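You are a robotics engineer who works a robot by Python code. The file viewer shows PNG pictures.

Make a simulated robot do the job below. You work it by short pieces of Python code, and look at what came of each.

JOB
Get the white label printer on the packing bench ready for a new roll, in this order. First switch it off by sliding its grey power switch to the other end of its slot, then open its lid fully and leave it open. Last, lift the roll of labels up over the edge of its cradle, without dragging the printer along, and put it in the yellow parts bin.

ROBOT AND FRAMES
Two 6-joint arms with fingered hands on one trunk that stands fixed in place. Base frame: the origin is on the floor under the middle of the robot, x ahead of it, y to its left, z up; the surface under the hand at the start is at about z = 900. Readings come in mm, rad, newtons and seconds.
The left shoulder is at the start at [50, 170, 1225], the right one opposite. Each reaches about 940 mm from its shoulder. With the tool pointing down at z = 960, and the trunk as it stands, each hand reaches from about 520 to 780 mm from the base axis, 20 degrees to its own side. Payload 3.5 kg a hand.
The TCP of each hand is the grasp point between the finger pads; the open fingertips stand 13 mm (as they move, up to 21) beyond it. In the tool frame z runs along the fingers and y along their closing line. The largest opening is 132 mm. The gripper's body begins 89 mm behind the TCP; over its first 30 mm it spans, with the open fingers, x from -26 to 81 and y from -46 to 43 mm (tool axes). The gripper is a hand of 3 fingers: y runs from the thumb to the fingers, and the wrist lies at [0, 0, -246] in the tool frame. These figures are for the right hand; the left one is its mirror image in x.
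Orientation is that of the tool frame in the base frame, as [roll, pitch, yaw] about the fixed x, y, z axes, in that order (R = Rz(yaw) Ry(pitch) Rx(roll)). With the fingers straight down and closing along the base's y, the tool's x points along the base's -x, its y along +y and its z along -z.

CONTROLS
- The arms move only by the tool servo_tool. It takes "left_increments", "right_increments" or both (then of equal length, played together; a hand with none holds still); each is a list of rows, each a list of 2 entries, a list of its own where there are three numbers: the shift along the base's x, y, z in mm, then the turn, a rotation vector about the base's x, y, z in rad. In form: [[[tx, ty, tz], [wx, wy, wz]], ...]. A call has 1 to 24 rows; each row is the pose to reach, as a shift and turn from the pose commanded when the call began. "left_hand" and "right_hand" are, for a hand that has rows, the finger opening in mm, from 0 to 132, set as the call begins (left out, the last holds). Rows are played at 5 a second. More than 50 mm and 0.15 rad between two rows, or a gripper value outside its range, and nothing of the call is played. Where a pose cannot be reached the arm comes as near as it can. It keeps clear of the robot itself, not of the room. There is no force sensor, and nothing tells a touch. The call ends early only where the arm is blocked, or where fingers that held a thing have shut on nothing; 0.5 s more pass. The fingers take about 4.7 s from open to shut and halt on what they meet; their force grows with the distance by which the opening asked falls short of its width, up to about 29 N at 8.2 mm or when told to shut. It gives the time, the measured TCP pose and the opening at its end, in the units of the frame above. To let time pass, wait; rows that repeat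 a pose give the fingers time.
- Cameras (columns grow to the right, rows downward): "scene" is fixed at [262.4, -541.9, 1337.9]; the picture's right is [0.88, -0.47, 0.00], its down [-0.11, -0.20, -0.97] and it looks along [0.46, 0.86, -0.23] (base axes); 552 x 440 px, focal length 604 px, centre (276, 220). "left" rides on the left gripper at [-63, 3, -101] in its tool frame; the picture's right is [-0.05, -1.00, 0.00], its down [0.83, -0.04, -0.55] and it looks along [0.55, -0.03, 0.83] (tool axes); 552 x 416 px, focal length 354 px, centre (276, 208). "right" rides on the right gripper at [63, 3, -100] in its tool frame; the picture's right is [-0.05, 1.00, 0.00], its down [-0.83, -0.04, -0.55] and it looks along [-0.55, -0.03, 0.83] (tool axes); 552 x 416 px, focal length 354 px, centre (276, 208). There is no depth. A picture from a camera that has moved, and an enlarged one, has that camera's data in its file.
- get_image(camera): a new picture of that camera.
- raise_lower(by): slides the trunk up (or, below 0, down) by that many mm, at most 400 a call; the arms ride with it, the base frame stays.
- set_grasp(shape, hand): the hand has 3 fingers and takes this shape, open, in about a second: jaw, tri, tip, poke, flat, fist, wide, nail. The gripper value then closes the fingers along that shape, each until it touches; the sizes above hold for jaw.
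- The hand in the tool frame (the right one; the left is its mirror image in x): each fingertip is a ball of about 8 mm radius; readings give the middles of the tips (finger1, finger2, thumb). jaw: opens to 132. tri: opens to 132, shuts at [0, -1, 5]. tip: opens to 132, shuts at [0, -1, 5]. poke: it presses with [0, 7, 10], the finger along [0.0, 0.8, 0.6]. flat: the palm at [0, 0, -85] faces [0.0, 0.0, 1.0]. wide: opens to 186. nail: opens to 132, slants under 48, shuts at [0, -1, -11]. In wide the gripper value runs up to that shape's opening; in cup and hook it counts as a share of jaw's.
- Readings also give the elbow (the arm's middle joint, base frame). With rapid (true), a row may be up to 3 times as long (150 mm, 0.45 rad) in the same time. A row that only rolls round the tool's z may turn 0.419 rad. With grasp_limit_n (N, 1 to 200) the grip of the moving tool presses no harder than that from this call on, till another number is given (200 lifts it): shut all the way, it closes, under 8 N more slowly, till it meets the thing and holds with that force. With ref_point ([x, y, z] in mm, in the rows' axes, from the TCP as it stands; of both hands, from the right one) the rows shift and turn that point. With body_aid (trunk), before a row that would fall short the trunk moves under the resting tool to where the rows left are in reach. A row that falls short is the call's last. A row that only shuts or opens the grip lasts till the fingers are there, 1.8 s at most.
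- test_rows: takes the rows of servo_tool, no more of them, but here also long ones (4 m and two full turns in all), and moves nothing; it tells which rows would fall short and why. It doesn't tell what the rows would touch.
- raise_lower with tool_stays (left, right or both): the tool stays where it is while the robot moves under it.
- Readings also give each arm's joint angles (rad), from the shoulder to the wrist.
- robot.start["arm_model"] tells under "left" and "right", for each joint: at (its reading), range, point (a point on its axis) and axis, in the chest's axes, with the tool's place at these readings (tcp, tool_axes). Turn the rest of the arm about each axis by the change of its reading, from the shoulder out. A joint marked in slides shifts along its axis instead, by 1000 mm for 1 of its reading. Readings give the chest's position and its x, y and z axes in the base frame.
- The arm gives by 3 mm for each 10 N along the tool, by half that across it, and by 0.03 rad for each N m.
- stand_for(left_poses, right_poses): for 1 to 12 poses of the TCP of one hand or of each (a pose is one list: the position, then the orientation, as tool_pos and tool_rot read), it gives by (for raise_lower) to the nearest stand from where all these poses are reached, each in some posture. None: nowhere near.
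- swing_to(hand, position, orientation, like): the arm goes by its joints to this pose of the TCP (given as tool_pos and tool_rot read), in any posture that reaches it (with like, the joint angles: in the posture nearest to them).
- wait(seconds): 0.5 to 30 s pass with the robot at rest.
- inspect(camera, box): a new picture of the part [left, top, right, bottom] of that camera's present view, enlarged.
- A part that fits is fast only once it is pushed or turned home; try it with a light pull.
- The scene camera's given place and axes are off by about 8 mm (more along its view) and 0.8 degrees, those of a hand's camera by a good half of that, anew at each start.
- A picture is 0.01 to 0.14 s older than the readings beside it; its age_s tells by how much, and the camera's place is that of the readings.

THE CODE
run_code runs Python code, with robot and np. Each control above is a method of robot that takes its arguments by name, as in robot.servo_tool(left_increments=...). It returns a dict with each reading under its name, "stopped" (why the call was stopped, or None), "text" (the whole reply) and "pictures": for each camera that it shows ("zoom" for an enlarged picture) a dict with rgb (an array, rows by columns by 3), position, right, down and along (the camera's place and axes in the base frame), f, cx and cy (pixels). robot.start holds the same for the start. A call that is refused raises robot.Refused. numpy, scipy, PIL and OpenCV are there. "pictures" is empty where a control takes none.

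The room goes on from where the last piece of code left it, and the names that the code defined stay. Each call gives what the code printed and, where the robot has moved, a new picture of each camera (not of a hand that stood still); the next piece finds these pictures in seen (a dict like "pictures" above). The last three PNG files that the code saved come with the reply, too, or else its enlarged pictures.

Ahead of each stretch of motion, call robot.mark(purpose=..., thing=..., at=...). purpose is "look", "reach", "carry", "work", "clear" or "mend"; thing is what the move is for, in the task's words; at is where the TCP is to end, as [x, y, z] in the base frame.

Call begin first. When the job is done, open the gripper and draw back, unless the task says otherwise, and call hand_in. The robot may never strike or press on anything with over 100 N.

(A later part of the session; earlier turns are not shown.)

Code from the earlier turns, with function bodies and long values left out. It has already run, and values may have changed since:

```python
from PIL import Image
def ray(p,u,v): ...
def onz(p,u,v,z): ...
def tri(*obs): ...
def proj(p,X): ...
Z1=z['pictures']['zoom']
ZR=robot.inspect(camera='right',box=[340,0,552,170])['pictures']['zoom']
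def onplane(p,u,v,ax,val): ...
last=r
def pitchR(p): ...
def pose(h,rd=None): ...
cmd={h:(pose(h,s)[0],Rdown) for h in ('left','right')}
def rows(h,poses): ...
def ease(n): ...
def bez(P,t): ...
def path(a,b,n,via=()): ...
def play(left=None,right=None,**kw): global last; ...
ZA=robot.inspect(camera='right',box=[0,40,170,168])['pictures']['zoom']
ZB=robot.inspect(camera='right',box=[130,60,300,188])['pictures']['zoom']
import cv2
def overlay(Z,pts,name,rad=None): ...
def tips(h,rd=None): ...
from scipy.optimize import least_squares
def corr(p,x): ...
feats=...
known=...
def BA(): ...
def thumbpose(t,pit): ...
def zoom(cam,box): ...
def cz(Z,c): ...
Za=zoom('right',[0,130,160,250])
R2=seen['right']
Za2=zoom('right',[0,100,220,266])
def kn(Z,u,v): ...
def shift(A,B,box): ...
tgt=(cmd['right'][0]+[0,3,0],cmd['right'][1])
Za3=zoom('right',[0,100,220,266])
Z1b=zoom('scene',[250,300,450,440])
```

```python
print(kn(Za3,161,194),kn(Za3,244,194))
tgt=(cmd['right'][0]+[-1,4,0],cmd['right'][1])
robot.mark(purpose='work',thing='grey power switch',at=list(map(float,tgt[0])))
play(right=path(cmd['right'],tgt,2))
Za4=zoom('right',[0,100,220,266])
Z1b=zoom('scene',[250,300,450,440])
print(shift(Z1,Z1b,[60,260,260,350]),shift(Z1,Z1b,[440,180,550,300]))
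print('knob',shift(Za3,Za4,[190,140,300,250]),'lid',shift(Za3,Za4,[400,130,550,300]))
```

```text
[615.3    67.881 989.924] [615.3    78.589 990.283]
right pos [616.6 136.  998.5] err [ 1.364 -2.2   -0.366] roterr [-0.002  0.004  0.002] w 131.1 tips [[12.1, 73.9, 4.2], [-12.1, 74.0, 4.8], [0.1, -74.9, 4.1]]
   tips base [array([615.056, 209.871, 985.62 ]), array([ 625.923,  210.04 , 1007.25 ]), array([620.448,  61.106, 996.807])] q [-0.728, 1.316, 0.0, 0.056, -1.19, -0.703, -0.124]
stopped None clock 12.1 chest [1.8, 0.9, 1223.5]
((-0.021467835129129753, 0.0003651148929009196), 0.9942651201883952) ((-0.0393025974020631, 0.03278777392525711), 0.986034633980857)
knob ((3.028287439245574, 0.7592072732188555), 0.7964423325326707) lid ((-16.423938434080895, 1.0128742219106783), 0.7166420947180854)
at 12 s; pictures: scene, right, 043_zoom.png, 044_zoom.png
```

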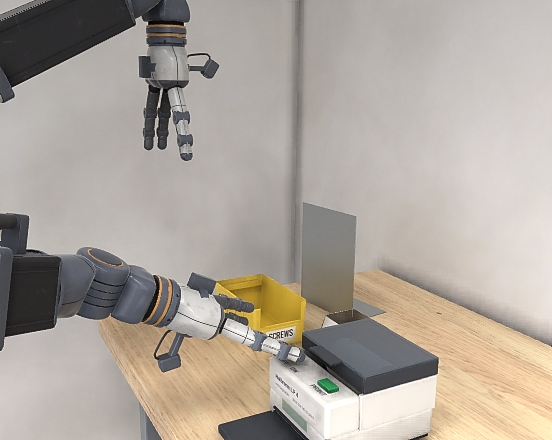

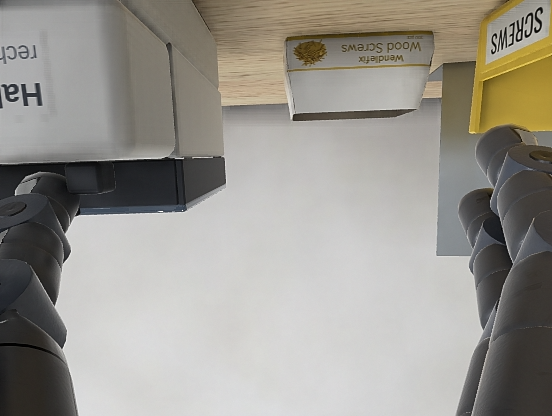

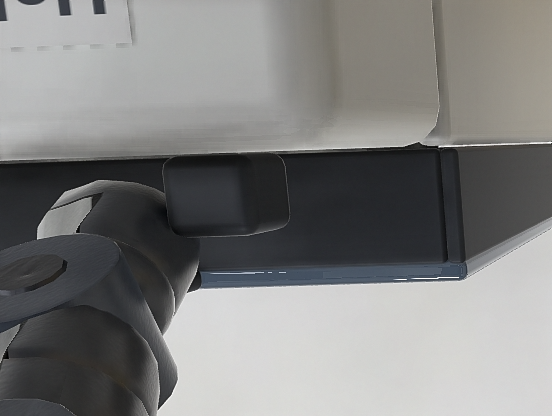

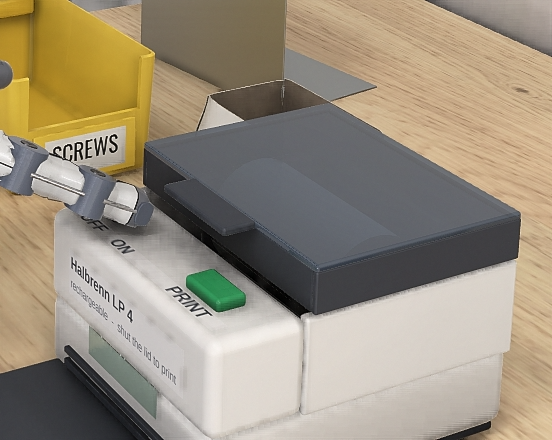

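```python
print(kn(Za4,164,194),kn(Za4,247,194))
print('lid corner',onplane(cz(Za4,'r'),466,278,0,648.3),onplane(cz(Za3,'r'),482,277,0,648.3))
print('text ends',onz(cz(ZA,'r'),277,86,986.2),onz(cz(ZB,'r'),173,10,986.2),'label end',onz(cz(ZB,'r'),219,21,986.2))
print('knob at start',kn(ZA,346,145),kn(ZA,428,145))
```

```text
[615.3    70.95  989.891] [615.3    81.689 990.248]
lid corner [ 648.3     99.604 1006.823] [ 648.3     99.431 1006.768]
text ends [607.609  43.286 986.2  ] [608.267  84.127 986.2  ] label end [611.436  89.232 986.2  ]
knob at start [615.3    48.41  990.627] [615.3    59.545 991.112]
at 12 s; pictures: none, as the robot has not moved
```

```python
tgt=(cmd['right'][0]+[0,3,0],cmd['right'][1])
robot.mark(purpose='work',thing='grey power switch',at=list(map(float,tgt[0])))
play(right=path(cmd['right'],tgt,2))
Za5=zoom('right',[0,100,220,266])
Z1b=zoom('scene',[250,300,450,440])
print(shift(Z1,Z1b,[60,260,260,350]),shift(Z1,Z1b,[440,180,550,300]))
print('knob',shift(Za4,Za5,[190,140,300,250]),'lid',shift(Za4,Za5,[400,130,550,300]))
```

```text
right pos [617.4 139.5 998.2] err [ 2.164 -1.7   -0.666] roterr [-0.002  0.004  0.004] w 132.0 tips [[12.1, 73.9, 4.2], [-12.1, 74.0, 4.8], [0.7, -76.8, 3.9]]
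   tips base [array([615.775, 213.364, 985.288]), array([ 626.642,  213.554, 1006.919]), array([620.9  ,  62.707, 996.086])] q [-0.731, 1.316, 0.0, 0.058, -1.192, -0.709, -0.122]
stopped None clock 12.6 chest [1.6, 0.8, 1223.6]
((-0.013340052852299777, -0.0040369433347748895), 0.9923352059788174) ((-0.0664766063768667, 0.017525342163821733), 0.9776168971591526)
knob ((-14.092988252870782, 3.730696345043768), 0.7157896123992072) lid ((-12.250090416772196, 3.0069929062060368), 0.7364353349473741)
at 13 s; pictures: scene, 047_zoom.png, 048_zoom.png
```

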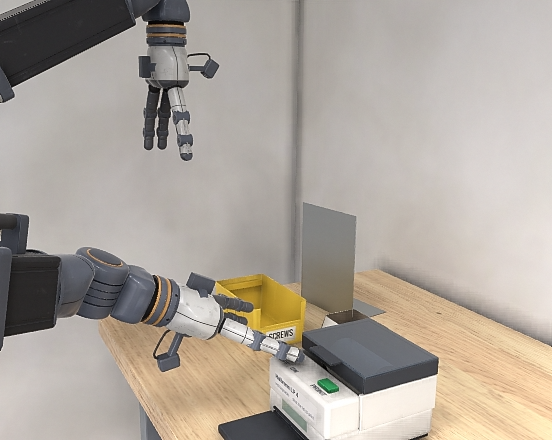

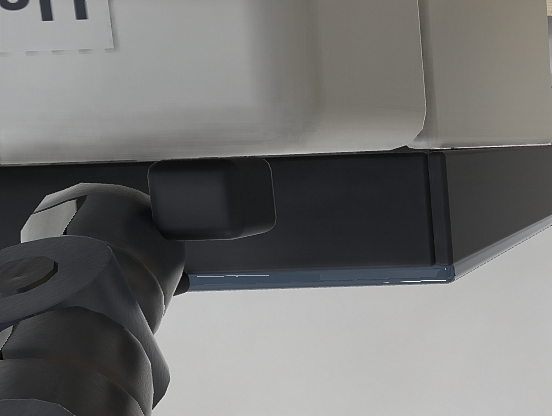

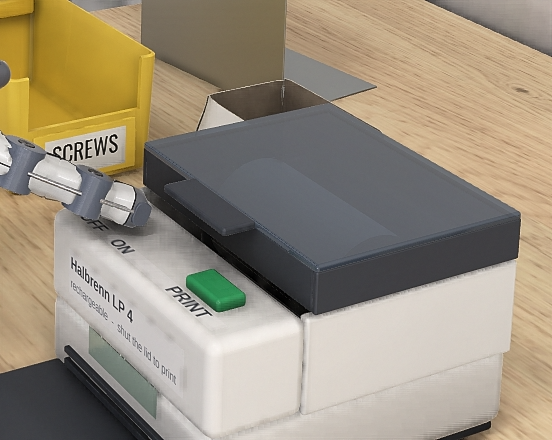

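```python
off=np.array([-1.5,0,0])
def arc(th,H=(760,986),b=(-124.5,9.5),y=33):
    t=np.radians(th);return np.array([H[0]+b[0]*np.cos(t)+b[1]*np.sin(t),y,H[1]-b[0]*np.sin(t)+b[1]*np.cos(t)])
P1=[thumbpose(np.array(t)+off,65) for t in [(620.5,56,997.2),(621,45,997.2),(623,36,997),(627,33,996.7)]]
P2=[thumbpose(np.array(t)+off,65) for t in [(630,33,997),(633,33,998.5)]]+[thumbpose(arc(a)+off,pp) for a,pp in [(3,65),(6,65),(10,65),(15,65),(21,64.5),(27,64),(33,63),(38,62),(42,61)]]
t=robot.test_rows(right_increments=rows('right',P1+P2))['text'];print(t)
assert 'every row is in reach' in t
robot.mark(purpose='reach',thing="printer's lid",at=list(map(float,P1[-1][0])))
play(right=P1)
Zb=zoom('scene',[265,325,355,397])
robot.mark(purpose='work',thing="printer's lid",at=list(map(float,P2[-1][0])))
play(right=P2)
ZD=zoom('scene',[270,255,470,415])
```

```text
every row is in reach
right fingertips at the last pose, as now bent (base frame): [[668.0, 182.0, 1065.0], [680.0, 182.0, 1086.0], [673.0, 31.0, 1076.0]]
right pos [622.7 106.7 997.6] err [ 0.964 -1.5   -0.966] roterr [-0.     0.002  0.001] w 132.0 tips [[12.1, 73.9, 4.2], [-12.1, 74.0, 4.8], [-0.1, -75.2, 3.9]]
   tips base [array([621.271, 180.596, 984.849]), array([ 632.095,  180.713, 1006.502]), array([626.365,  31.504, 996.047])] q [-0.668, 1.306, 0.0, 0.042, -1.189, -0.648, -0.141]
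stopped None clock 13.8 chest [1.7, 1.0, 1223.5]
right pos [ 669.6  106.8 1078.1] err [ 0.89 -1.4  -0.39] roterr [ 0.006  0.002 -0.001] w 132.0 tips [[12.1, 73.9, 4.2], [-12.1, 74.0, 4.8], [-0.1, -75.2, 3.9]]
   tips base [array([ 667.495,  180.773, 1065.901]), array([ 679.786,  180.738, 1086.756]), array([ 672.947,   31.606, 1075.867])] q [-0.599, 1.518, 0.0, 0.07, -0.831, -0.726, -0.559]
stopped None clock 16.4 chest [1.8, 1.0, 1223.6]
at 16 s; pictures: scene, right, 052_zoom.png, 054_zoom.png
```

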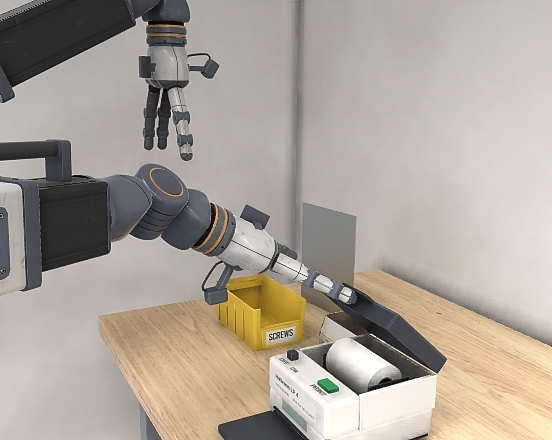

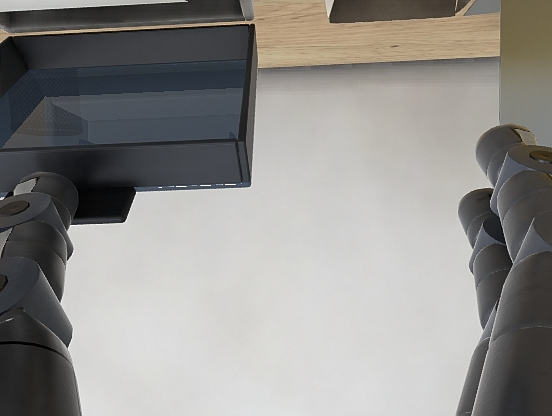

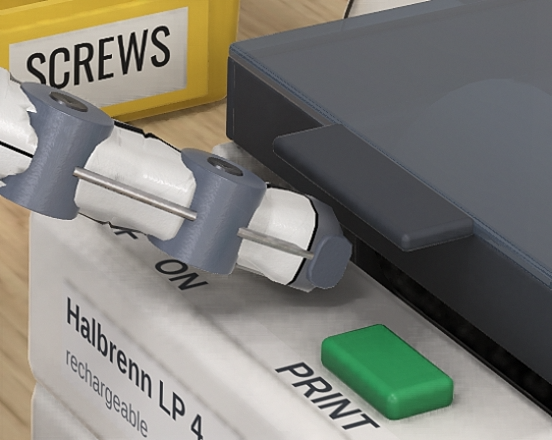

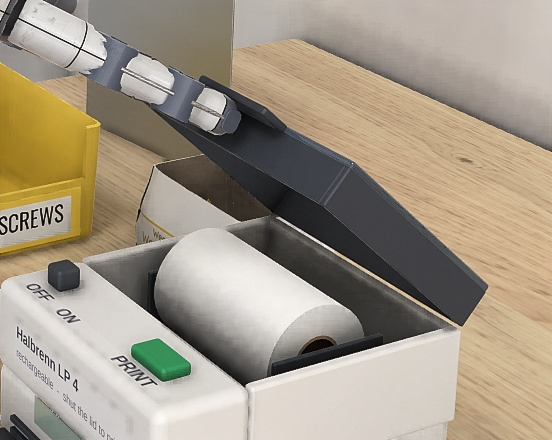

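```python
D=cz(ZD,'s')
A1=[onplane(D,u,v,1,-39.6) for u,v in ((354,162),(488,286),(461,326),(326,206))]
A0=[onplane(cz(Z1,'s'),u,v,1,-39.6) for u,v in ((312,272),(520,213),(519,257),(312,315))]
print(A0);print(A1)
def fit2(A0,A1):
    a=np.array([p[0]+1j*p[2] for p in A0]);b=np.array([p[0]+1j*p[2] for p in A1])
    rr=np.sum((b-b.mean())*np.conj(a-a.mean()));rr/=abs(rr)
    t=b.mean()-rr*a.mean();return -np.degrees(np.angle(rr)),t/(1-rr)
print(fit2(A0,A1))
ZE=zoom('scene',[315,325,425,413])
Z1b=zoom('scene',[250,300,450,440])
print(shift(Z1,Z1b,[60,260,260,350]))
```

```text
[array([ 645.429,  -39.6  , 1006.705]), array([ 757.192,  -39.6  , 1007.311]), array([758.53 , -39.6  , 985.859]), array([646.363, -39.6  , 987.088])]
[array([ 691.198,  -39.6  , 1076.467]), array([ 771.673,  -39.6  , 1002.359]), array([757.278, -39.6  , 986.382]), array([ 677.735,  -39.6  , 1059.709])]
(np.float64(42.53702518539671), np.complex128(757.4756431384235+984.9644120458511j))
((-0.018588565648798294, 0.013632050945389551), 0.9755991010665893)
at 16 s; pictures: 056_zoom.png, 057_zoom.png
```

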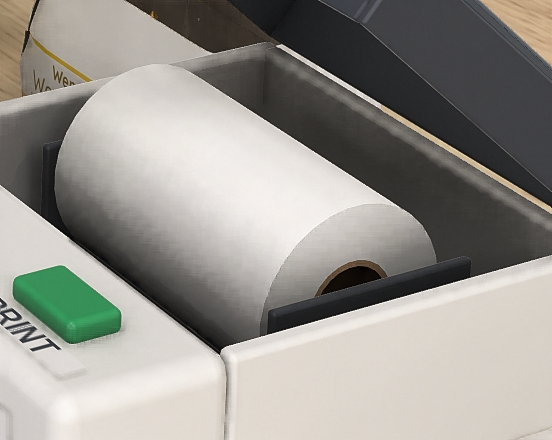

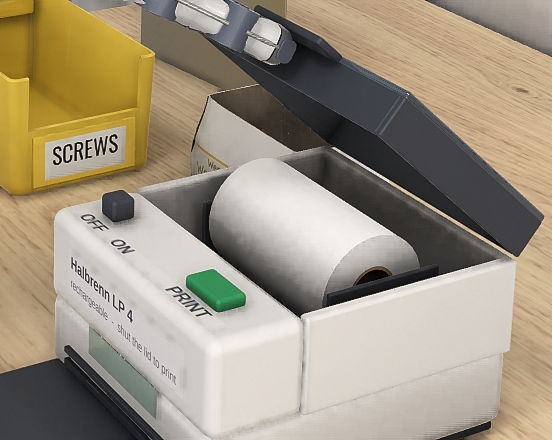

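```python
H=(757.5,985);bb=(-122,10.5);off=np.array([-1.,0,0.4])
angs=[46,52,59,66,73,80,86,92,97,100]
P=[thumbpose(arc(a,H,bb)+off,np.interp(a,[42,100],[61,42])) for a in angs]
t=robot.test_rows(right_increments=rows('right',P))['text'];print(t)
assert 'every row is in reach' in t
robot.mark(purpose='work',thing="printer's lid",at=list(map(float,P[-1][0])))
play(right=P)
ZD2=zoom('scene',[300,230,530,413])
Z1b=zoom('scene',[250,300,450,440])
print(shift(Z1,Z1b,[60,260,260,350]))
```

```text
every row is in reach
right fingertips at the last pose, as now bent (base frame): [[781.0, 182.0, 1095.0], [799.0, 182.0, 1111.0], [789.0, 33.0, 1104.0]]
right pos [ 785.8  107.  1106.1] err [ 0.51  -1.2   -0.811] roterr [-0.003  0.    -0.003] w 132.0 tips [[12.1, 73.9, 4.2], [-12.1, 74.0, 4.8], [-0.1, -75.2, 3.9]]
   tips base [array([ 779.815,  180.877, 1094.63 ]), array([ 798.201,  180.982, 1110.376]), array([ 788.283,   31.784, 1103.525])] q [-0.452, 1.674, 0.0, 0.218, -0.356, -1.023, -1.031]
stopped None clock 19.4 chest [2.0, 1.0, 1223.5]
((-0.019762340774605036, 0.01966127331039047), 0.9749250887764824)
at 19 s; pictures: scene, right, 060_zoom.png, 061_zoom.png
```

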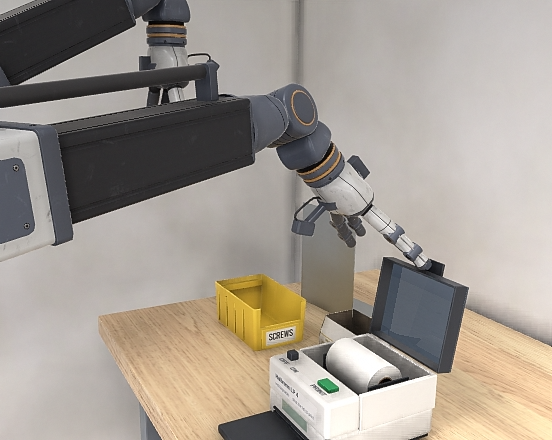

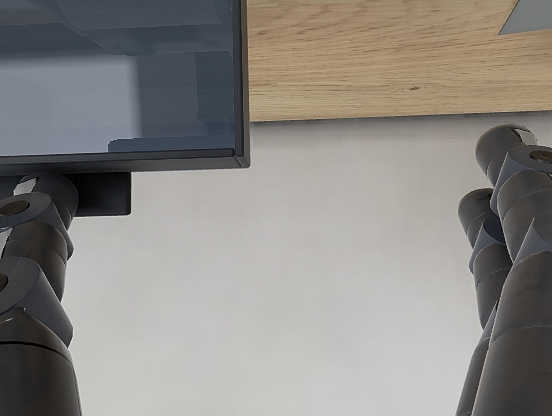

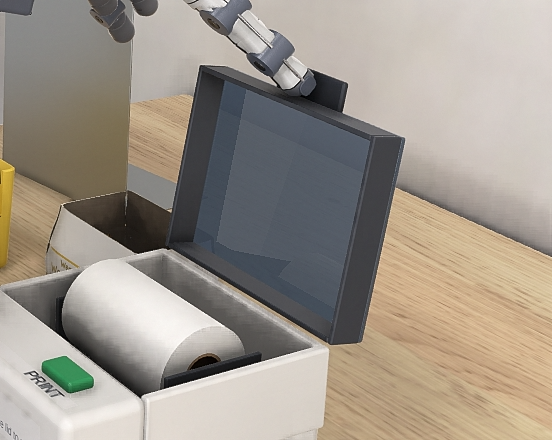

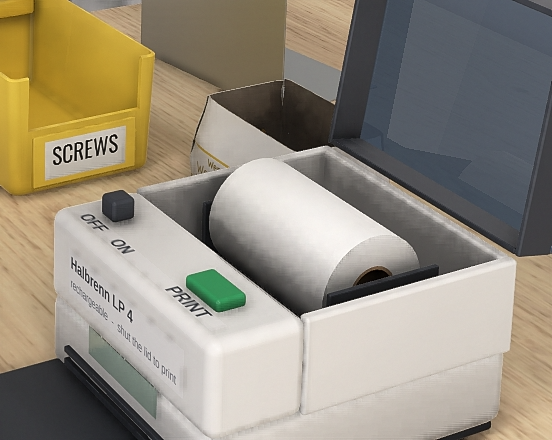

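```python
D=cz(ZD2,'s')
A2=[onplane(D,u,v,1,-39.6) for u,v in ((405,138),(361,342),(330,345),(371,138))]
print(fit2(A0,A2))
from scipy.ndimage import map_coordinates
def lidangle(Z):
    D=cz(Z,'s');g=Z['rgb'].astype(float).mean(2)
    out=[]
    for rr in (70,80,90,100):
        aa=np.arange(92,140,0.05)
        uv=np.array([proj(D,arc(a,H,(-rr,22.3),-39.6)) for a in aa])
        val=map_coordinates(g,[uv[:,1],uv[:,0]],order=1,mode='nearest')
        out.append(aa[np.argmax(val>130)])
    return np.array(out)
print(lidangle(ZD2))
```

```text
(np.float64(99.48817406010477), np.complex128(757.3071114234885+985.642812258853j))
[99.55 99.6  99.75 99.7 ]
at 19 s; pictures: none, as the robot has not moved
```

```python
Zref=Z1b
robot.mark(purpose='work',thing="printer's lid",at=list(map(float,thumbpose(arc(112,H,bb),42)[0])))
prev=99.65;aprev=100
for a in (103.5,107,110.5,113.5,116.5):
    play(right=[thumbpose(arc(a,H,bb)+off,42)])
    ZD3=zoom('scene',[300,230,530,413]);la=lidangle(ZD3)
    sh=shift(ZD2,ZD3,[10,330,330,440])
    print(a,la,sh)
    if np.median(la)-prev<(a-aprev)-0.7 or np.hypot(*sh[0])>0.4: break
    prev=np.median(la);aprev=a
```

```text
right pos [ 792.9  107.6 1105.7] err [ 0.446 -0.6    0.934] roterr [-0.004  0.    -0.01 ] w 132.0 tips [[12.1, 73.9, 4.2], [-12.1, 74.0, 4.8], [0.4, -77.2, 4.0]]
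   tips base [array([ 787.482,  181.513, 1094.175]), array([ 805.868,  181.488, 1109.921]), array([ 794.481,   30.367, 1102.781])] q [-0.452, 1.672, 0.0, 0.225, -0.361, -1.023, -1.025]
stopped None clock 20.1 chest [1.5, 1.1, 1223.6]
103.5 [102.7  102.35 102.2  101.85] ((4.728044776225573, -1.5459256749796282), 0.9502623806893825)
at 20 s; pictures: scene, right, 064_zoom.png
```

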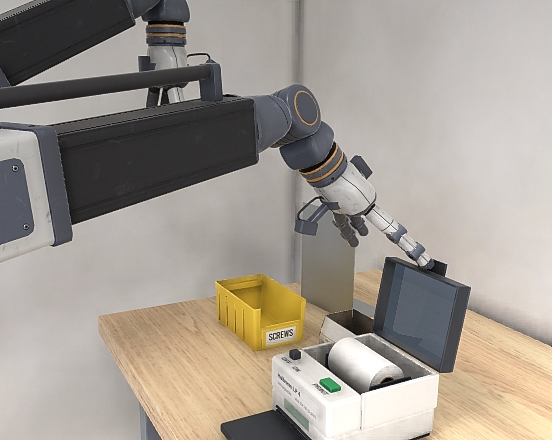

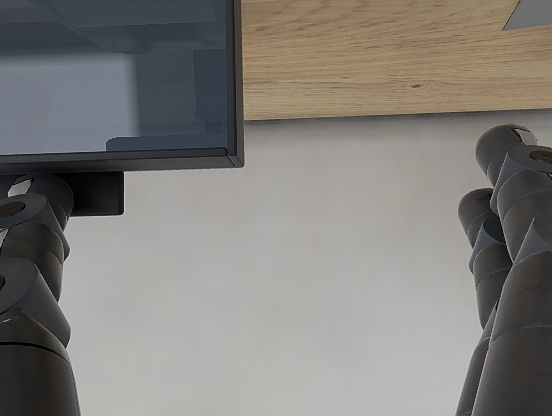

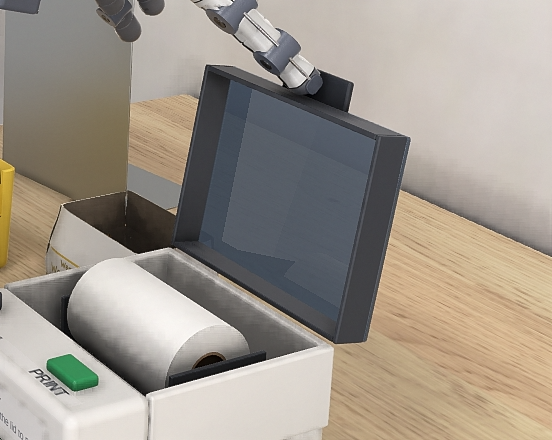

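```python
D=cz(ZD3,'s')
A3=[onplane(D,u,v,1,-39.6) for u,v in ((411,137),(366,341),(335,344),(377,137))]
print(fit2(A0,A3),np.array(A3)-np.array(A2))
E=cz(ZE,'s')
near=[(262,320),(272,283),(295,246),(327,217),(362,204),(400,209),(425,232),(435,260)]
far=[(62,215),(55,180),(59,148),(75,112),(100,84),(130,68),(155,64)]
core=[(316,295),(330,272),(360,260),(380,266),(388,277)]
def res(x):
    xc,zc,r_,hl,rc=x;o=[]
    for pts,yy,rr in ((near,29.7-hl,r_),(far,29.7+hl,r_),(core,29.7-hl,rc)):
        for u,v in pts:
            q=onplane(E,u,v,1,yy);o.append(np.hypot(q[0]-xc,q[2]-zc)-rr)
    return o
so=least_squares(res,[700,975,28,45,10]);print(so.x,so.fun)
xc,zc,rr,hl,rc=so.x
print('plate',[onplane(E,u,v,1,29.7-hl-4) for u,v in ((273,313),(471,259))])
print('far plate',[onplane(E,u,v,1,29.7+hl+4) for u,v in ((43,143),)])
print('rim',[onz(E,u,v,985) for u,v in ((226,350),(240,348),(268,52),(277,44),(222,352))])
print('through lid',[onplane(cz(ZR,'r'),u,v,2,zc+rr-1) for u,v in ((229,175),(499,165))])
ZE2=zoom('scene',[300,320,440,432])
ZBin=zoom('scene',[210,265,320,353])
```

```text
(np.float64(99.80043081401509), np.complex128(758.9966296313144+984.136864336633j)) [[ 4.138  0.    -0.151]
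 [ 3.471  0.    -0.276]
 [ 3.375 -0.    -0.264]
 [ 4.011  0.    -0.139]]
[696.669 973.203  26.476  45.336  12.117] [-0.088  0.143  0.126  0.285  0.011 -0.146 -0.068  0.118 -0.014 -0.221
 -0.014  0.276  0.313 -0.18  -0.54  -0.365  0.309 -0.297  0.042  0.312]
plate [array([670.506, -19.636, 979.962]), array([730.565, -19.636, 979.171])]
far plate [array([668.98 ,  79.036, 981.384])]
rim [array([645.175, -35.57 , 985.   ]), array([648.534, -36.326, 985.   ]), array([751.516,  91.787, 985.   ]), array([757.021,  94.992, 985.   ]), array([643.845, -35.872, 985.   ])]
through lid [array([684.589, -15.684, 998.679]), array([685.046,  73.649, 998.679])]
at 20 s; pictures: 066_zoom.png, 067_zoom.png
```

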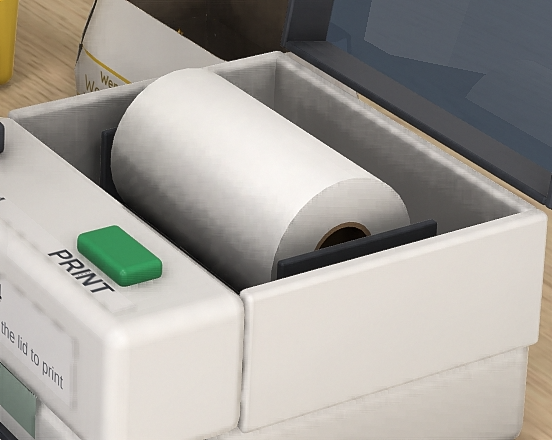

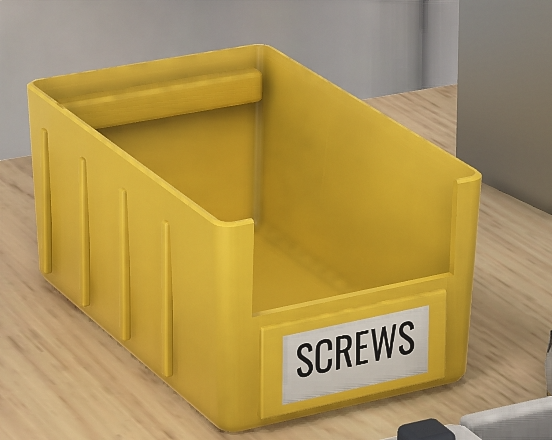

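```python
tgt=(np.array([690.,-190,1200]),pitchR(15))
P=path(cmd['right'],tgt,13,via=[(745,108,1160),(710,40,1200)])
t=robot.test_rows(right_increments=rows('right',P))['text'];print(t)
print(max(np.linalg.norm(a[0]-b[0]) for a,b in zip(P[:-1],P[1:])))
assert 'every row is in reach' in t
robot.mark(purpose='clear',thing="printer's lid",at=list(map(float,tgt[0])))
play(right=P)
ZD4=zoom('scene',[300,230,530,413]);print(lidangle(ZD4),shift(ZD2,ZD4,[10,330,330,440]))
ZE3=zoom('scene',[315,325,425,413])
tgt=(np.array([698.,30,1050]),pitchR(9))
PL=path(cmd['left'],tgt,14,via=[(660,110,1200),(695,30,1130)])
print(max(np.linalg.norm(a[0]-b[0]) for a,b in zip(PL[:-1],PL[1:])))
t=robot.test_rows(left_increments=rows('left',PL))['text'];print(t)
```

```text
every row is in reach
right fingertips at the last pose, as now bent (base frame): [[681.0, -116.0, 1192.0], [704.0, -116.0, 1198.0], [692.0, -267.0, 1196.0]]
41.55685157522867
right pos [ 691.1 -190.4 1198.4] err [ 1.1 -0.4 -1.6] roterr [-0.001 -0.003  0.001] w 132.0 tips [[12.1, 73.9, 4.2], [-12.1, 74.0, 4.8], [0.3, -75.3, 4.1]]
   tips base [array([ 680.416, -116.519, 1191.135]), array([ 703.928, -116.382, 1196.894]), array([ 691.993, -265.701, 1194.408])] q [0.037, 1.923, 0.0, 0.192, 0.009, -1.656, -1.606]
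stopped None clock 23.2 chest [2.0, 0.6, 1223.5]
[102.7 102.4 102.2 101.9] ((4.9072888502197145, -1.7256655850679294), 0.9584638170401255)
46.79500076819409
every row is in reach
left fingertips at the last pose, as now bent (base frame): [[710.0, 104.0, 1048.0], [686.0, 104.0, 1044.0], [698.0, -45.0, 1047.0]]
at 23 s; pictures: scene, right, 070_zoom.png, 071_zoom.png
```

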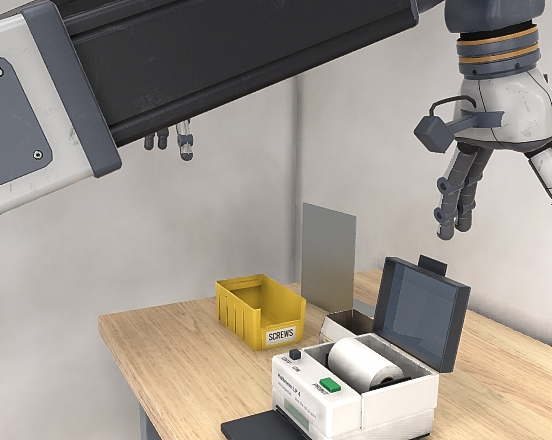

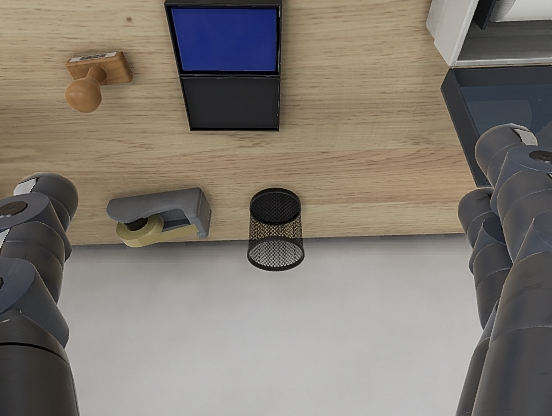

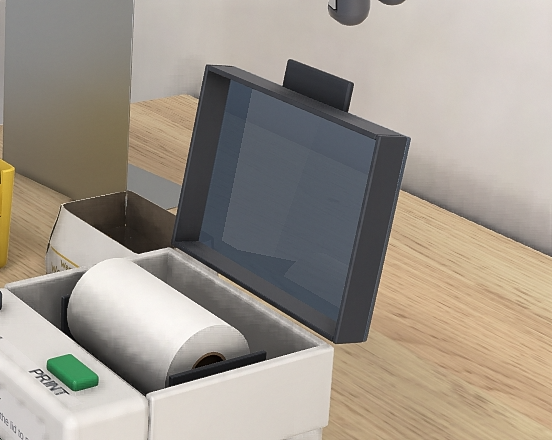

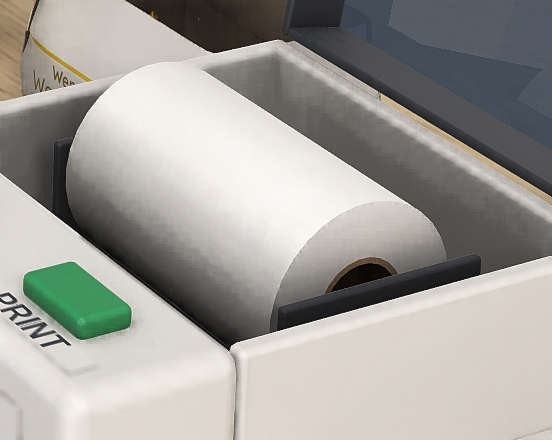

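```python
robot.mark(purpose='reach',thing='roll of labels',at=[699,30,997])
play(left=PL,left_hand=101)
L1=seen['left'];rd3=last
ZL1=zoom('left',[0,0,552,416])
ZS=zoom('scene',[290,270,470,414])
a=overlay(cz(ZS,'s'),tips('left'),None,8)
b=overlay(cz(ZL1,'l'),tips('left'),None,8)
Image.fromarray(np.hstack([a[:416],b])).save('a.png')
```

```text
left pos [ 696.7   29.8 1052.9] err [-1.3 -0.2  2.9] roterr [0.001 0.001 0.004] w 99.4 tips [[-12.6, 58.0, 5.0], [12.5, 56.9, 5.4], [-0.4, -59.1, 4.1]]
   tips base [array([ 709.71 ,   87.85 , 1049.952]), array([ 684.981,   86.661, 1045.657]), array([ 697.95 ,  -29.293, 1048.877])] q [-0.227, 1.686, 0.0, 0.208, -0.035, -1.532, 1.801]
stopped None clock 27.1 chest [1.4, -0.2, 1223.8]
at 27 s; pictures: scene, left, a.png
```

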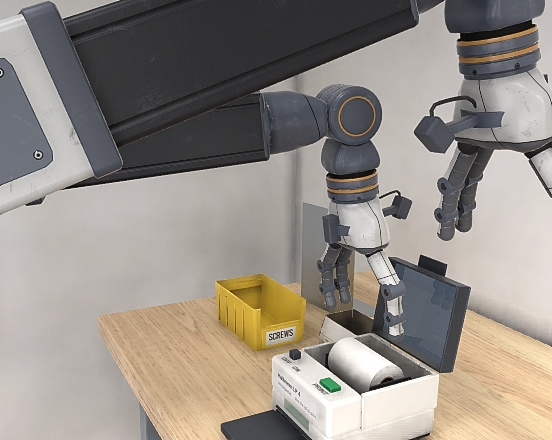

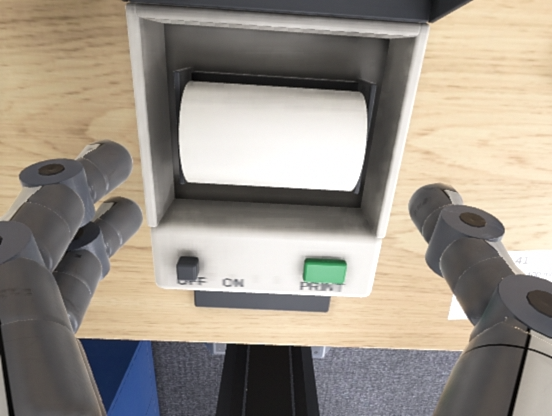

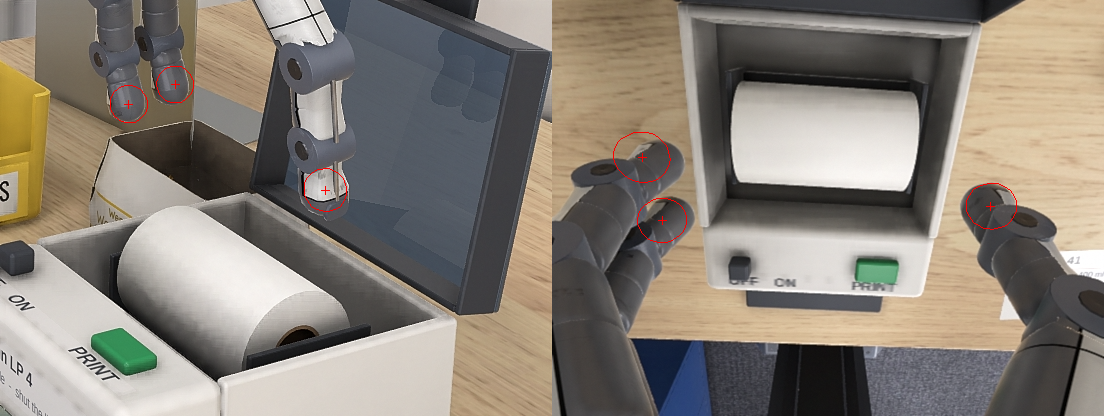

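```python
La=zoom('left',[60,40,260,291]);Lb=zoom('left',[290,40,490,291])
print(La['rgb'].shape,La['f'],La['cx'],La['cy'])
Sa=zoom('scene',[310,280,420,368])
```

```text
(416, 552, 3) 586.7 457.4 278.4
at 27 s; pictures: 078_zoom.png, 079_zoom.png, 080_zoom.png
```

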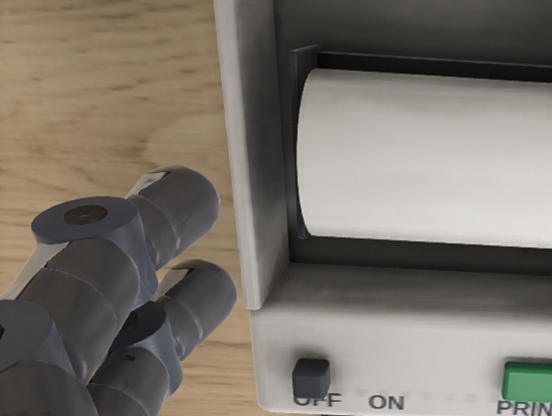

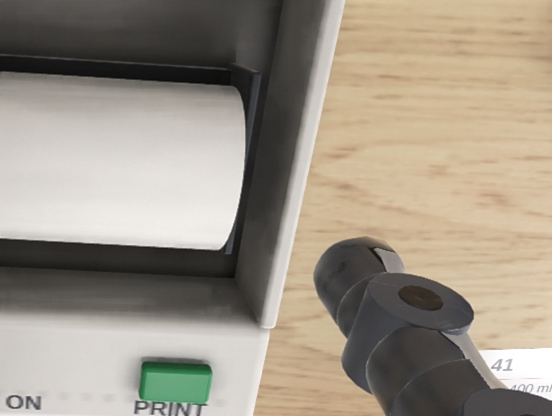

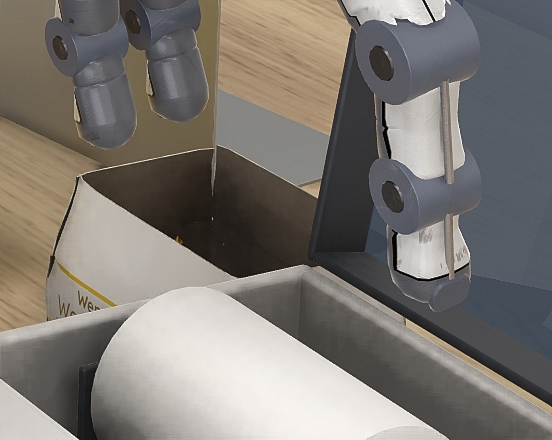

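```python
feats.update({
'f1':[('l',La,187,199),('s',Sa,179,94)],
'f2':[('l',La,206,288),('s',Sa,108,120)],
'th':[('l',Lb,351,275),('s',Sa,426,273)],
'plBR':[('l',Lb,260,71),('s',ZE3,481,256)],
'plFR':[('l',Lb,232,254),('s',ZE3,283,309)],
'plFL':[('l',La,299,237),('s',Sa,79,367)],
'knob2':[('l',La,309,384),('s',ZS,14,248)],
'green2':[('l',Lb,175,383),('s',ZE3,77,287)],
'rimFR':[('l',Lb,270,326),('s',ZE3,233,347)],
'rimBL':[('l',L1,130,5),('s',Sa,311,266)],
})
C,X=BA()
for n in X: print(n,X[n].round(1))
print(tips('left'))
# roll fit from both cameras
E=cz(ZE3,'s')
near=[(270,328),(281,282),(305,243),(337,214),(372,201),(410,206),(435,229),(445,257)]
far=[(73,212),(66,178),(70,146),(86,110),(111,82),(141,66),(166,61)]
def res(x):
    xc,zc,r_,y0,y1,k=x;o=[]
    for P_,pts,yy in ((E,near,y0),(E,far,y1)):
        for u,v in pts:
            q=onplane(P_,u,v,1,yy);o.append(np.hypot(q[0]-xc-k*(yy-30),q[2]-zc)-r_)
    ax=np.array([k,1,0]);c=np.array([xc,30,zc])
    for Z,u,v in ((La,330,69),(La,540,81),(Lb,220,85),(La,320,236),(La,540,247),(Lb,210,249)):
        o_,d=ray(cz(Z,'l'),u,v);n=np.cross(ax,d);n/=np.linalg.norm(n);o.append(abs((o_-c)@n)-r_)
    for Z,u,v,yy in ((La,297,150,y1),(Lb,245,150,y0)):
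        o.append(onz(cz(Z,'l'),u,v,zc+r_*0.96)[1]-yy)
    return o
so=least_squares(res,[700,973,26.5,-15,75,0]);print(so.x,so.fun)
print('walls',[onz(cz(Z,'l'),u,v,985) for Z,u,v in ((La,231,150),(La,244,150),(Lb,312,160),(Lb,298,160))])
```

```text
748.434223913026
[[  0.62   -1.442   3.916  -0.004  -0.     -0.008]
 [  0.688  -1.187   2.861   0.001  -0.     -0.01 ]
 [  0.684   0.388 -11.855   0.004  -0.004   0.011]]
FR [ 646.7  -39.6 1007.5]
BR [ 757.5  -39.5 1007.5]
FL [ 648.7   99.3 1007.9]
BL [ 758.6   98.8 1007.5]
FLb [648.5  99.2 986.1]
tabR [ 648.     5.5 1008.2]
tabL [ 647.9   54.7 1008.3]
tabFL [ 632.4   54.5 1007.8]
tabFR [ 632.7    5.2 1007.8]
tabFRb [ 632.9    5.3 1005.1]
tray [523.1  90.2 911.7]
table [476.2 554.9 895.9]
knobtop [620.9  53.9 996.1]
knobb1 [615.6  48.4 986.4]
knobb2 [615.7  58.9 986.1]
ON [607.9  49.2 986.3]
OFF [608.2  75.4 986.3]
green [628.5   6.2 990.7]
box1 [782.5 245.2 954.2]
box2 [835.7 244.7 954.2]
bin1 [758.2 272.4 975.4]
bin2 [756.1 276.3 899.6]
f1 [ 708.    87.2 1048.7]
f2 [ 685.4   87.3 1045.4]
th [ 694.6  -31.5 1047.6]
plBR [732.7 -21.6 980.8]
plFR [672.4 -21.4 981.7]
plFL [674.2  81.4 979.9]
knob2 [624.1  77.7 995.6]
green2 [624.8  -5.  991.4]
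rimFR [646.6 -37.4 986.5]
rimBL [ 706.3   33.4 1023.5]
[array([ 709.71 ,   87.85 , 1049.952]), array([ 684.981,   86.661, 1045.657]), array([ 697.95 ,  -29.293, 1048.877])]
[700.711 972.742  27.227 -15.666  75.177   0.016] [-0.481 -0.138  0.055  0.357  0.115 -0.144 -0.276 -0.318 -0.351 -0.19
  0.131  0.426  0.344 -0.362 -0.659  0.293  0.496  0.057  0.221  0.128
  0.238  0.015 -0.201]
walls [array([704.581,  99.508, 985.   ]), array([704.747,  95.418, 985.   ]), array([707.095, -41.633, 985.   ]), array([706.913, -37.141, 985.   ])]
at 27 s; pictures: none, as the robot has not moved
```

```python
feats['rimBL']=[('l',ZL1,130,5),('s',Sa,311,266)]
tl3=tips('left')
known+= [('l',La,187,199,tl3[0]),('l',La,206,288,tl3[1]),('l',Lb,351,275,tl3[2]),('s',Sa,179,94,tl3[0]),('s',Sa,108,120,tl3[1]),('s',Sa,426,273,tl3[2])]
C,X=BA()
for n in X: print(n,X[n].round(1))
print(tips('left'))
E=cz(ZE3,'s')
so=least_squares(res,[700,973,26.5,-15,75,0]);print(so.x,so.fun)
print('walls',[onz(cz(Z,'l'),u,v,985.5) for Z,u,v in ((La,231,150),(La,244,150),(Lb,312,160),(Lb,298,160))])
B=cz(ZBin,'s')
print('bin',[onz(B,u,v,975.3) for u,v in ((26,82),(263,42),(483,175),(222,226))])
print('bin low front',[onplane(B,u,v,1,274) for u,v in ((254,315),(450,275))],'ledge',[onplane(B,u,v,0,755) for u,v in ((260,72),(261,100))])
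```

```text
15.584140182768058
[[  3.816  -1.385   4.339  -0.003  -0.004  -0.008]
 [  0.68   -0.982   3.102   0.     -0.     -0.01 ]
 [ -0.333  -1.145 -11.656   0.001  -0.002   0.005]]
FR [ 647.3  -39.9 1007.9]
BR [ 757.9  -39.6 1008. ]
FL [ 649.2   99.3 1008.2]
BL [ 758.8   98.8 1007.9]
FLb [649.   99.2 986.5]
tabR [ 648.6    5.2 1008.6]
tabL [ 648.4   54.5 1008.7]
tabFL [ 633.    54.3 1008.1]
tabFR [ 633.4    4.9 1008.1]
tabFRb [ 633.5    5.  1005.5]
tray [524.6  91.6 910.9]
table [475.2 555.4 896.2]
knobtop [621.5  53.8 996.4]
knobb1 [616.2  48.2 986.7]
knobb2 [616.4  58.8 986.3]
ON [608.6  49.  986.6]
OFF [608.8  75.3 986.6]
green [629.1   5.9 991. ]
box1 [781.9 244.8 954.9]
box2 [834.9 244.3 955. ]
bin1 [757.6 271.9 976.1]
bin2 [755.3 275.6 900.6]
f1 [ 708.8   87.7 1048.8]
f2 [ 686.2   87.7 1045.4]
th [ 696.2  -30.5 1047.3]
plBR [733.9 -20.5 980.6]
plFR [673.7 -20.6 981.5]
plFL [674.9  81.8 980. ]
knob2 [624.9  78.  995.7]
green2 [626.   -4.5 991.3]
rimFR [648.  -36.8 986.3]
rimBL [762.5  97.9 984.7]
[array([ 709.71 ,   87.85 , 1049.952]), array([ 684.981,   86.661, 1045.657]), array([ 697.95 ,  -29.293, 1048.877])]
[701.67  972.805  27.065 -14.891  75.815   0.009] [-0.446 -0.211 -0.061  0.255  0.058 -0.131 -0.202 -0.197 -0.357 -0.272
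  0.019  0.33   0.308 -0.31  -0.531  0.212  0.452  0.023  0.419  0.273
  0.375  0.174  0.18 ]
walls [array([705.094, 100.016, 985.5  ]), array([705.287,  95.952, 985.5  ]), array([708.557, -40.187, 985.5  ]), array([708.346, -35.728, 985.5  ])]
bin [array([659.425, 428.161, 975.3  ]), array([756.431, 430.101, 975.3  ]), array([759.241, 272.725, 975.3  ]), array([662.153, 271.724, 975.3  ])]
bin low front [array([674.689, 274.   , 941.528]), array([747.9  , 274.   , 941.348])] ledge [array([755.   , 429.742, 963.717]), array([755.   , 428.87 , 952.829])]
at 27 s; pictures: none, as the robot has not moved
```

```python
Sx=cz(seen['scene'],'s')
print([onplane(Sx,u,v,1,25)-pose('left')[0] for u,v in ((412,201),(403,220),(391,215))])
cmd['left']=(pose('left')[0],cmd['left'][1])
tgt=(np.array([701.,31,996]),pitchR(6))
P=path(cmd['left'],tgt,7,via=[(700,31,1025)])
t=robot.test_rows(left_increments=rows('left',P))['text'];print(t)
assert 'every row is in reach' in t
robot.mark(purpose='reach',thing='roll of labels',at=list(map(float,tgt[0])))
play(left=P,left_hand=97.5)
La2=zoom('left',[60,80,492,300]);Sa2=zoom('scene',[315,325,425,413]);Sb2=zoom('scene',[330,220,480,340])
print(shift(ZE3,Sa2,[0,250,240,440]))
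```

```text
[array([ 61.558,  -4.8  , 136.506]), array([ 49.09 ,  -4.8  , 113.796]), array([ 30.031,  -4.8  , 122.048])]
every row is in reach
left fingertips at the last pose, as now bent (base frame): [[714.0, 89.0, 991.0], [690.0, 89.0, 988.0], [702.0, -28.0, 990.0]]
left pos [701.4  31.4 993.4] err [ 0.4  0.4 -2.6] roterr [-0.001 -0.     0.002] w 98.1 tips [[-12.0, 57.1, 5.2], [11.7, 55.9, 4.5], [-0.1, -58.2, 4.2]]
   tips base [array([713.792,  88.517, 989.453]), array([690.151,  87.279, 987.666]), array([702.029, -26.802, 989.268])] q [-0.22, 1.597, 0.0, 0.22, -0.023, -1.492, 1.794]
stopped None clock 28.8 chest [1.3, -0.1, 1223.9]
((0.008654648842693291, -0.006232722187036188), 1.0076022499137454)
at 29 s; pictures: scene, left, 083_zoom.png, 084_zoom.png, 085_zoom.png
```

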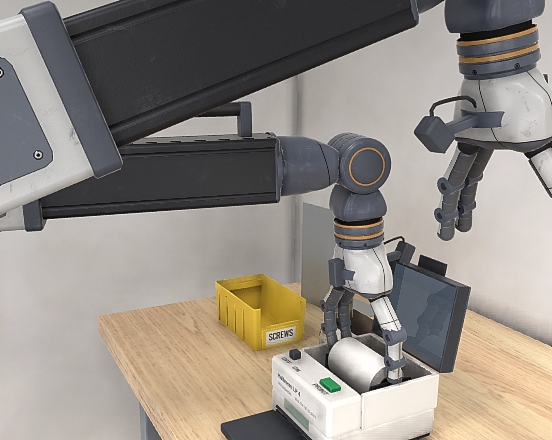

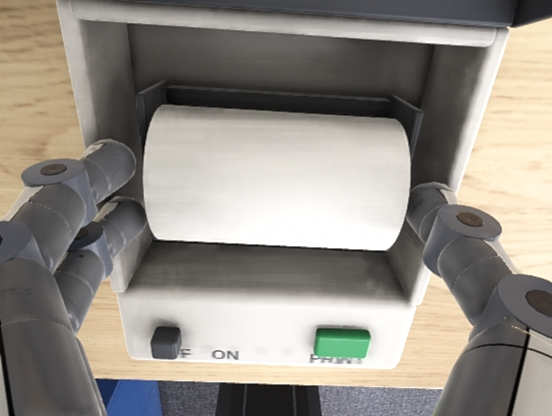

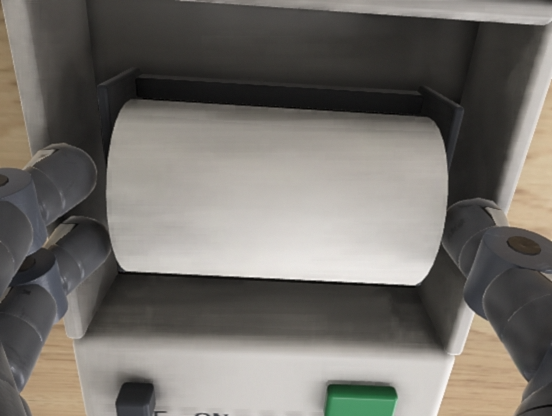

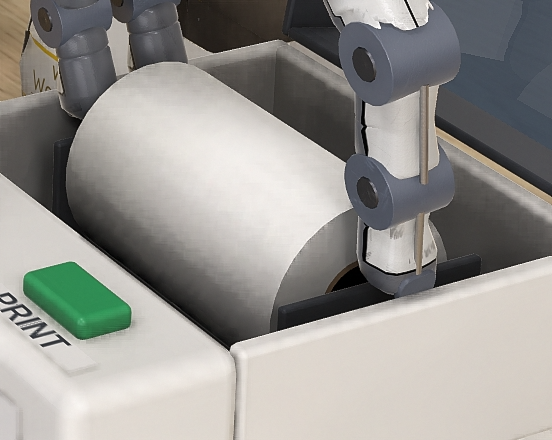

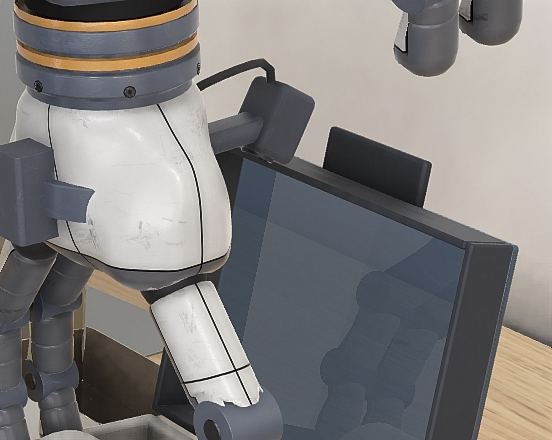

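```python
print(onplane(cz(Sa2,'s'),400,296,1,-29),onplane(cz(Sa2,'s'),85,122,1,87))
tgt=(cmd['left'][0]+[0,-0.5,2],cmd['left'][1])
robot.mark(purpose='reach',thing='roll of labels',at=[701,31,996])
play(left=[tgt,tgt,tgt,tgt],left_hand=75,grasp_limit_n=18)
La3=zoom('left',[60,80,492,300]);Sa3=zoom('scene',[315,325,425,413])
print(shift(ZE3,Sa3,[0,250,240,440]))
```

```text
[701.846 -29.    981.922] [688.31   87.    980.504]
left pos [702.5  30.3 996.6] err [ 1.5 -0.2 -1.4] roterr [-0.001 -0.     0.002] w 84.5 tips [[-11.9, 50.5, 4.3], [11.3, 50.8, 5.6], [-0.3, -50.6, 4.5]]
   tips base [array([714.708,  80.817, 993.541]), array([691.771,  81.08 , 989.817]), array([703.347, -20.301, 992.186])] q [-0.22, 1.599, 0.0, 0.22, -0.023, -1.494, 1.794]
stopped None clock 29.9 chest [1.5, -0.1, 1223.8]
((0.003976228535947257, -0.000280511965982555), 1.0054853389660516)
at 30 s; pictures: scene, left, 088_zoom.png, 089_zoom.png
```

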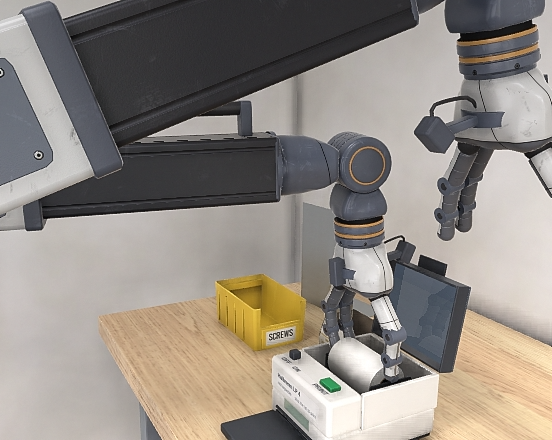

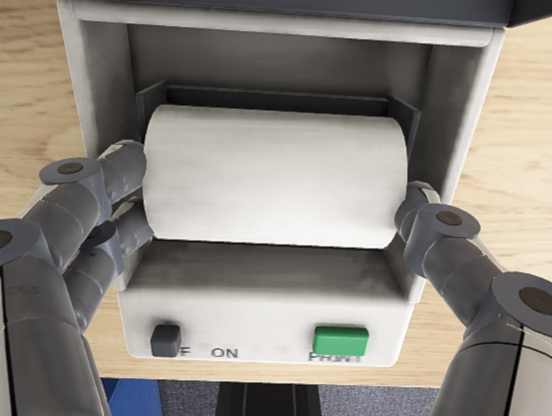

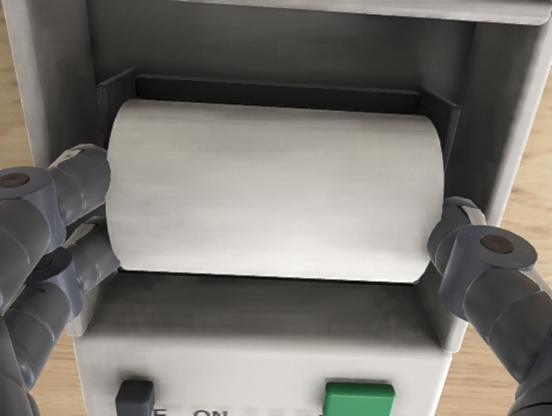

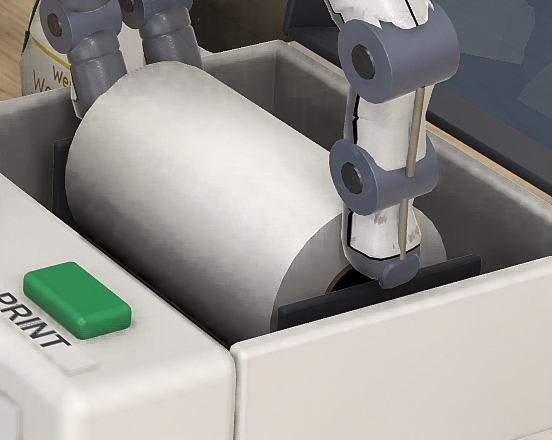

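```python
p0,Rg=cmd['left']
robot.mark(purpose='carry',thing='roll of labels',at=[710,345,954])
play(left=[(p0+[0,0,d],Rg) for d in (2,6,12)])
La4=zoom('left',[60,80,492,300]);Sa4=zoom('scene',[315,325,425,413])
sh=shift(ZE3,Sa4,[0,280,200,440]);print(sh)
def rollmask(Z):
    g=Z['rgb'][:,230:330].astype(float).mean((1,2));i=np.argmax(np.diff(g[80:130]))+80;return i
print(rollmask(La3),rollmask(La4))
if np.hypot(*sh[0])<2 and last['left_gripper_width']>82 and abs(rollmask(La3)-rollmask(La4))<4:
    play(left=[(p0+[0,0,d],Rg) for d in (20,30,42,55,68,78)])
    Sa5=zoom('scene',[290,250,470,394])
    print(shift(ZE3,zoom('scene',[315,325,425,413]),[0,280,200,440]))
```

```text
left pos [ 701.6   30.5 1007.3] err [ 0.6  0.  -2.7] roterr [-0.001 -0.     0.002] w 84.4 tips [[-11.9, 50.5, 4.3], [11.3, 50.8, 5.6], [-0.3, -50.6, 4.5]]
   tips base [array([ 713.808,   81.017, 1004.241]), array([ 690.871,   81.28 , 1000.517]), array([ 702.447,  -20.101, 1002.886])] q [-0.218, 1.618, 0.0, 0.22, -0.023, -1.513, 1.792]
stopped None clock 31.0 chest [1.5, -0.1, 1223.8]
((-0.010243597541006011, 0.003496619464158357), 1.0105873764157296)
106 105
left pos [ 702.2   30.  1074.7] err [ 1.2 -0.5 -1.3] roterr [-0.001 -0.     0.002] w 84.4 tips [[-11.9, 50.5, 4.3], [11.3, 50.8, 5.6], [-0.3, -50.6, 4.5]]
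   tips base [array([ 714.408,   80.517, 1071.641]), array([ 691.471,   80.78 , 1067.917]), array([ 703.047,  -20.601, 1070.286])] q [-0.22, 1.721, 0.0, 0.227, -0.023, -1.616, 1.792]
stopped None clock 32.5 chest [1.5, -0.1, 1223.8]
((0.0032968470136296446, 0.0041867794287213655), 1.016110426515341)
at 33 s; pictures: scene, left, 093_zoom.png, 095_zoom.png, 096_zoom.png
```

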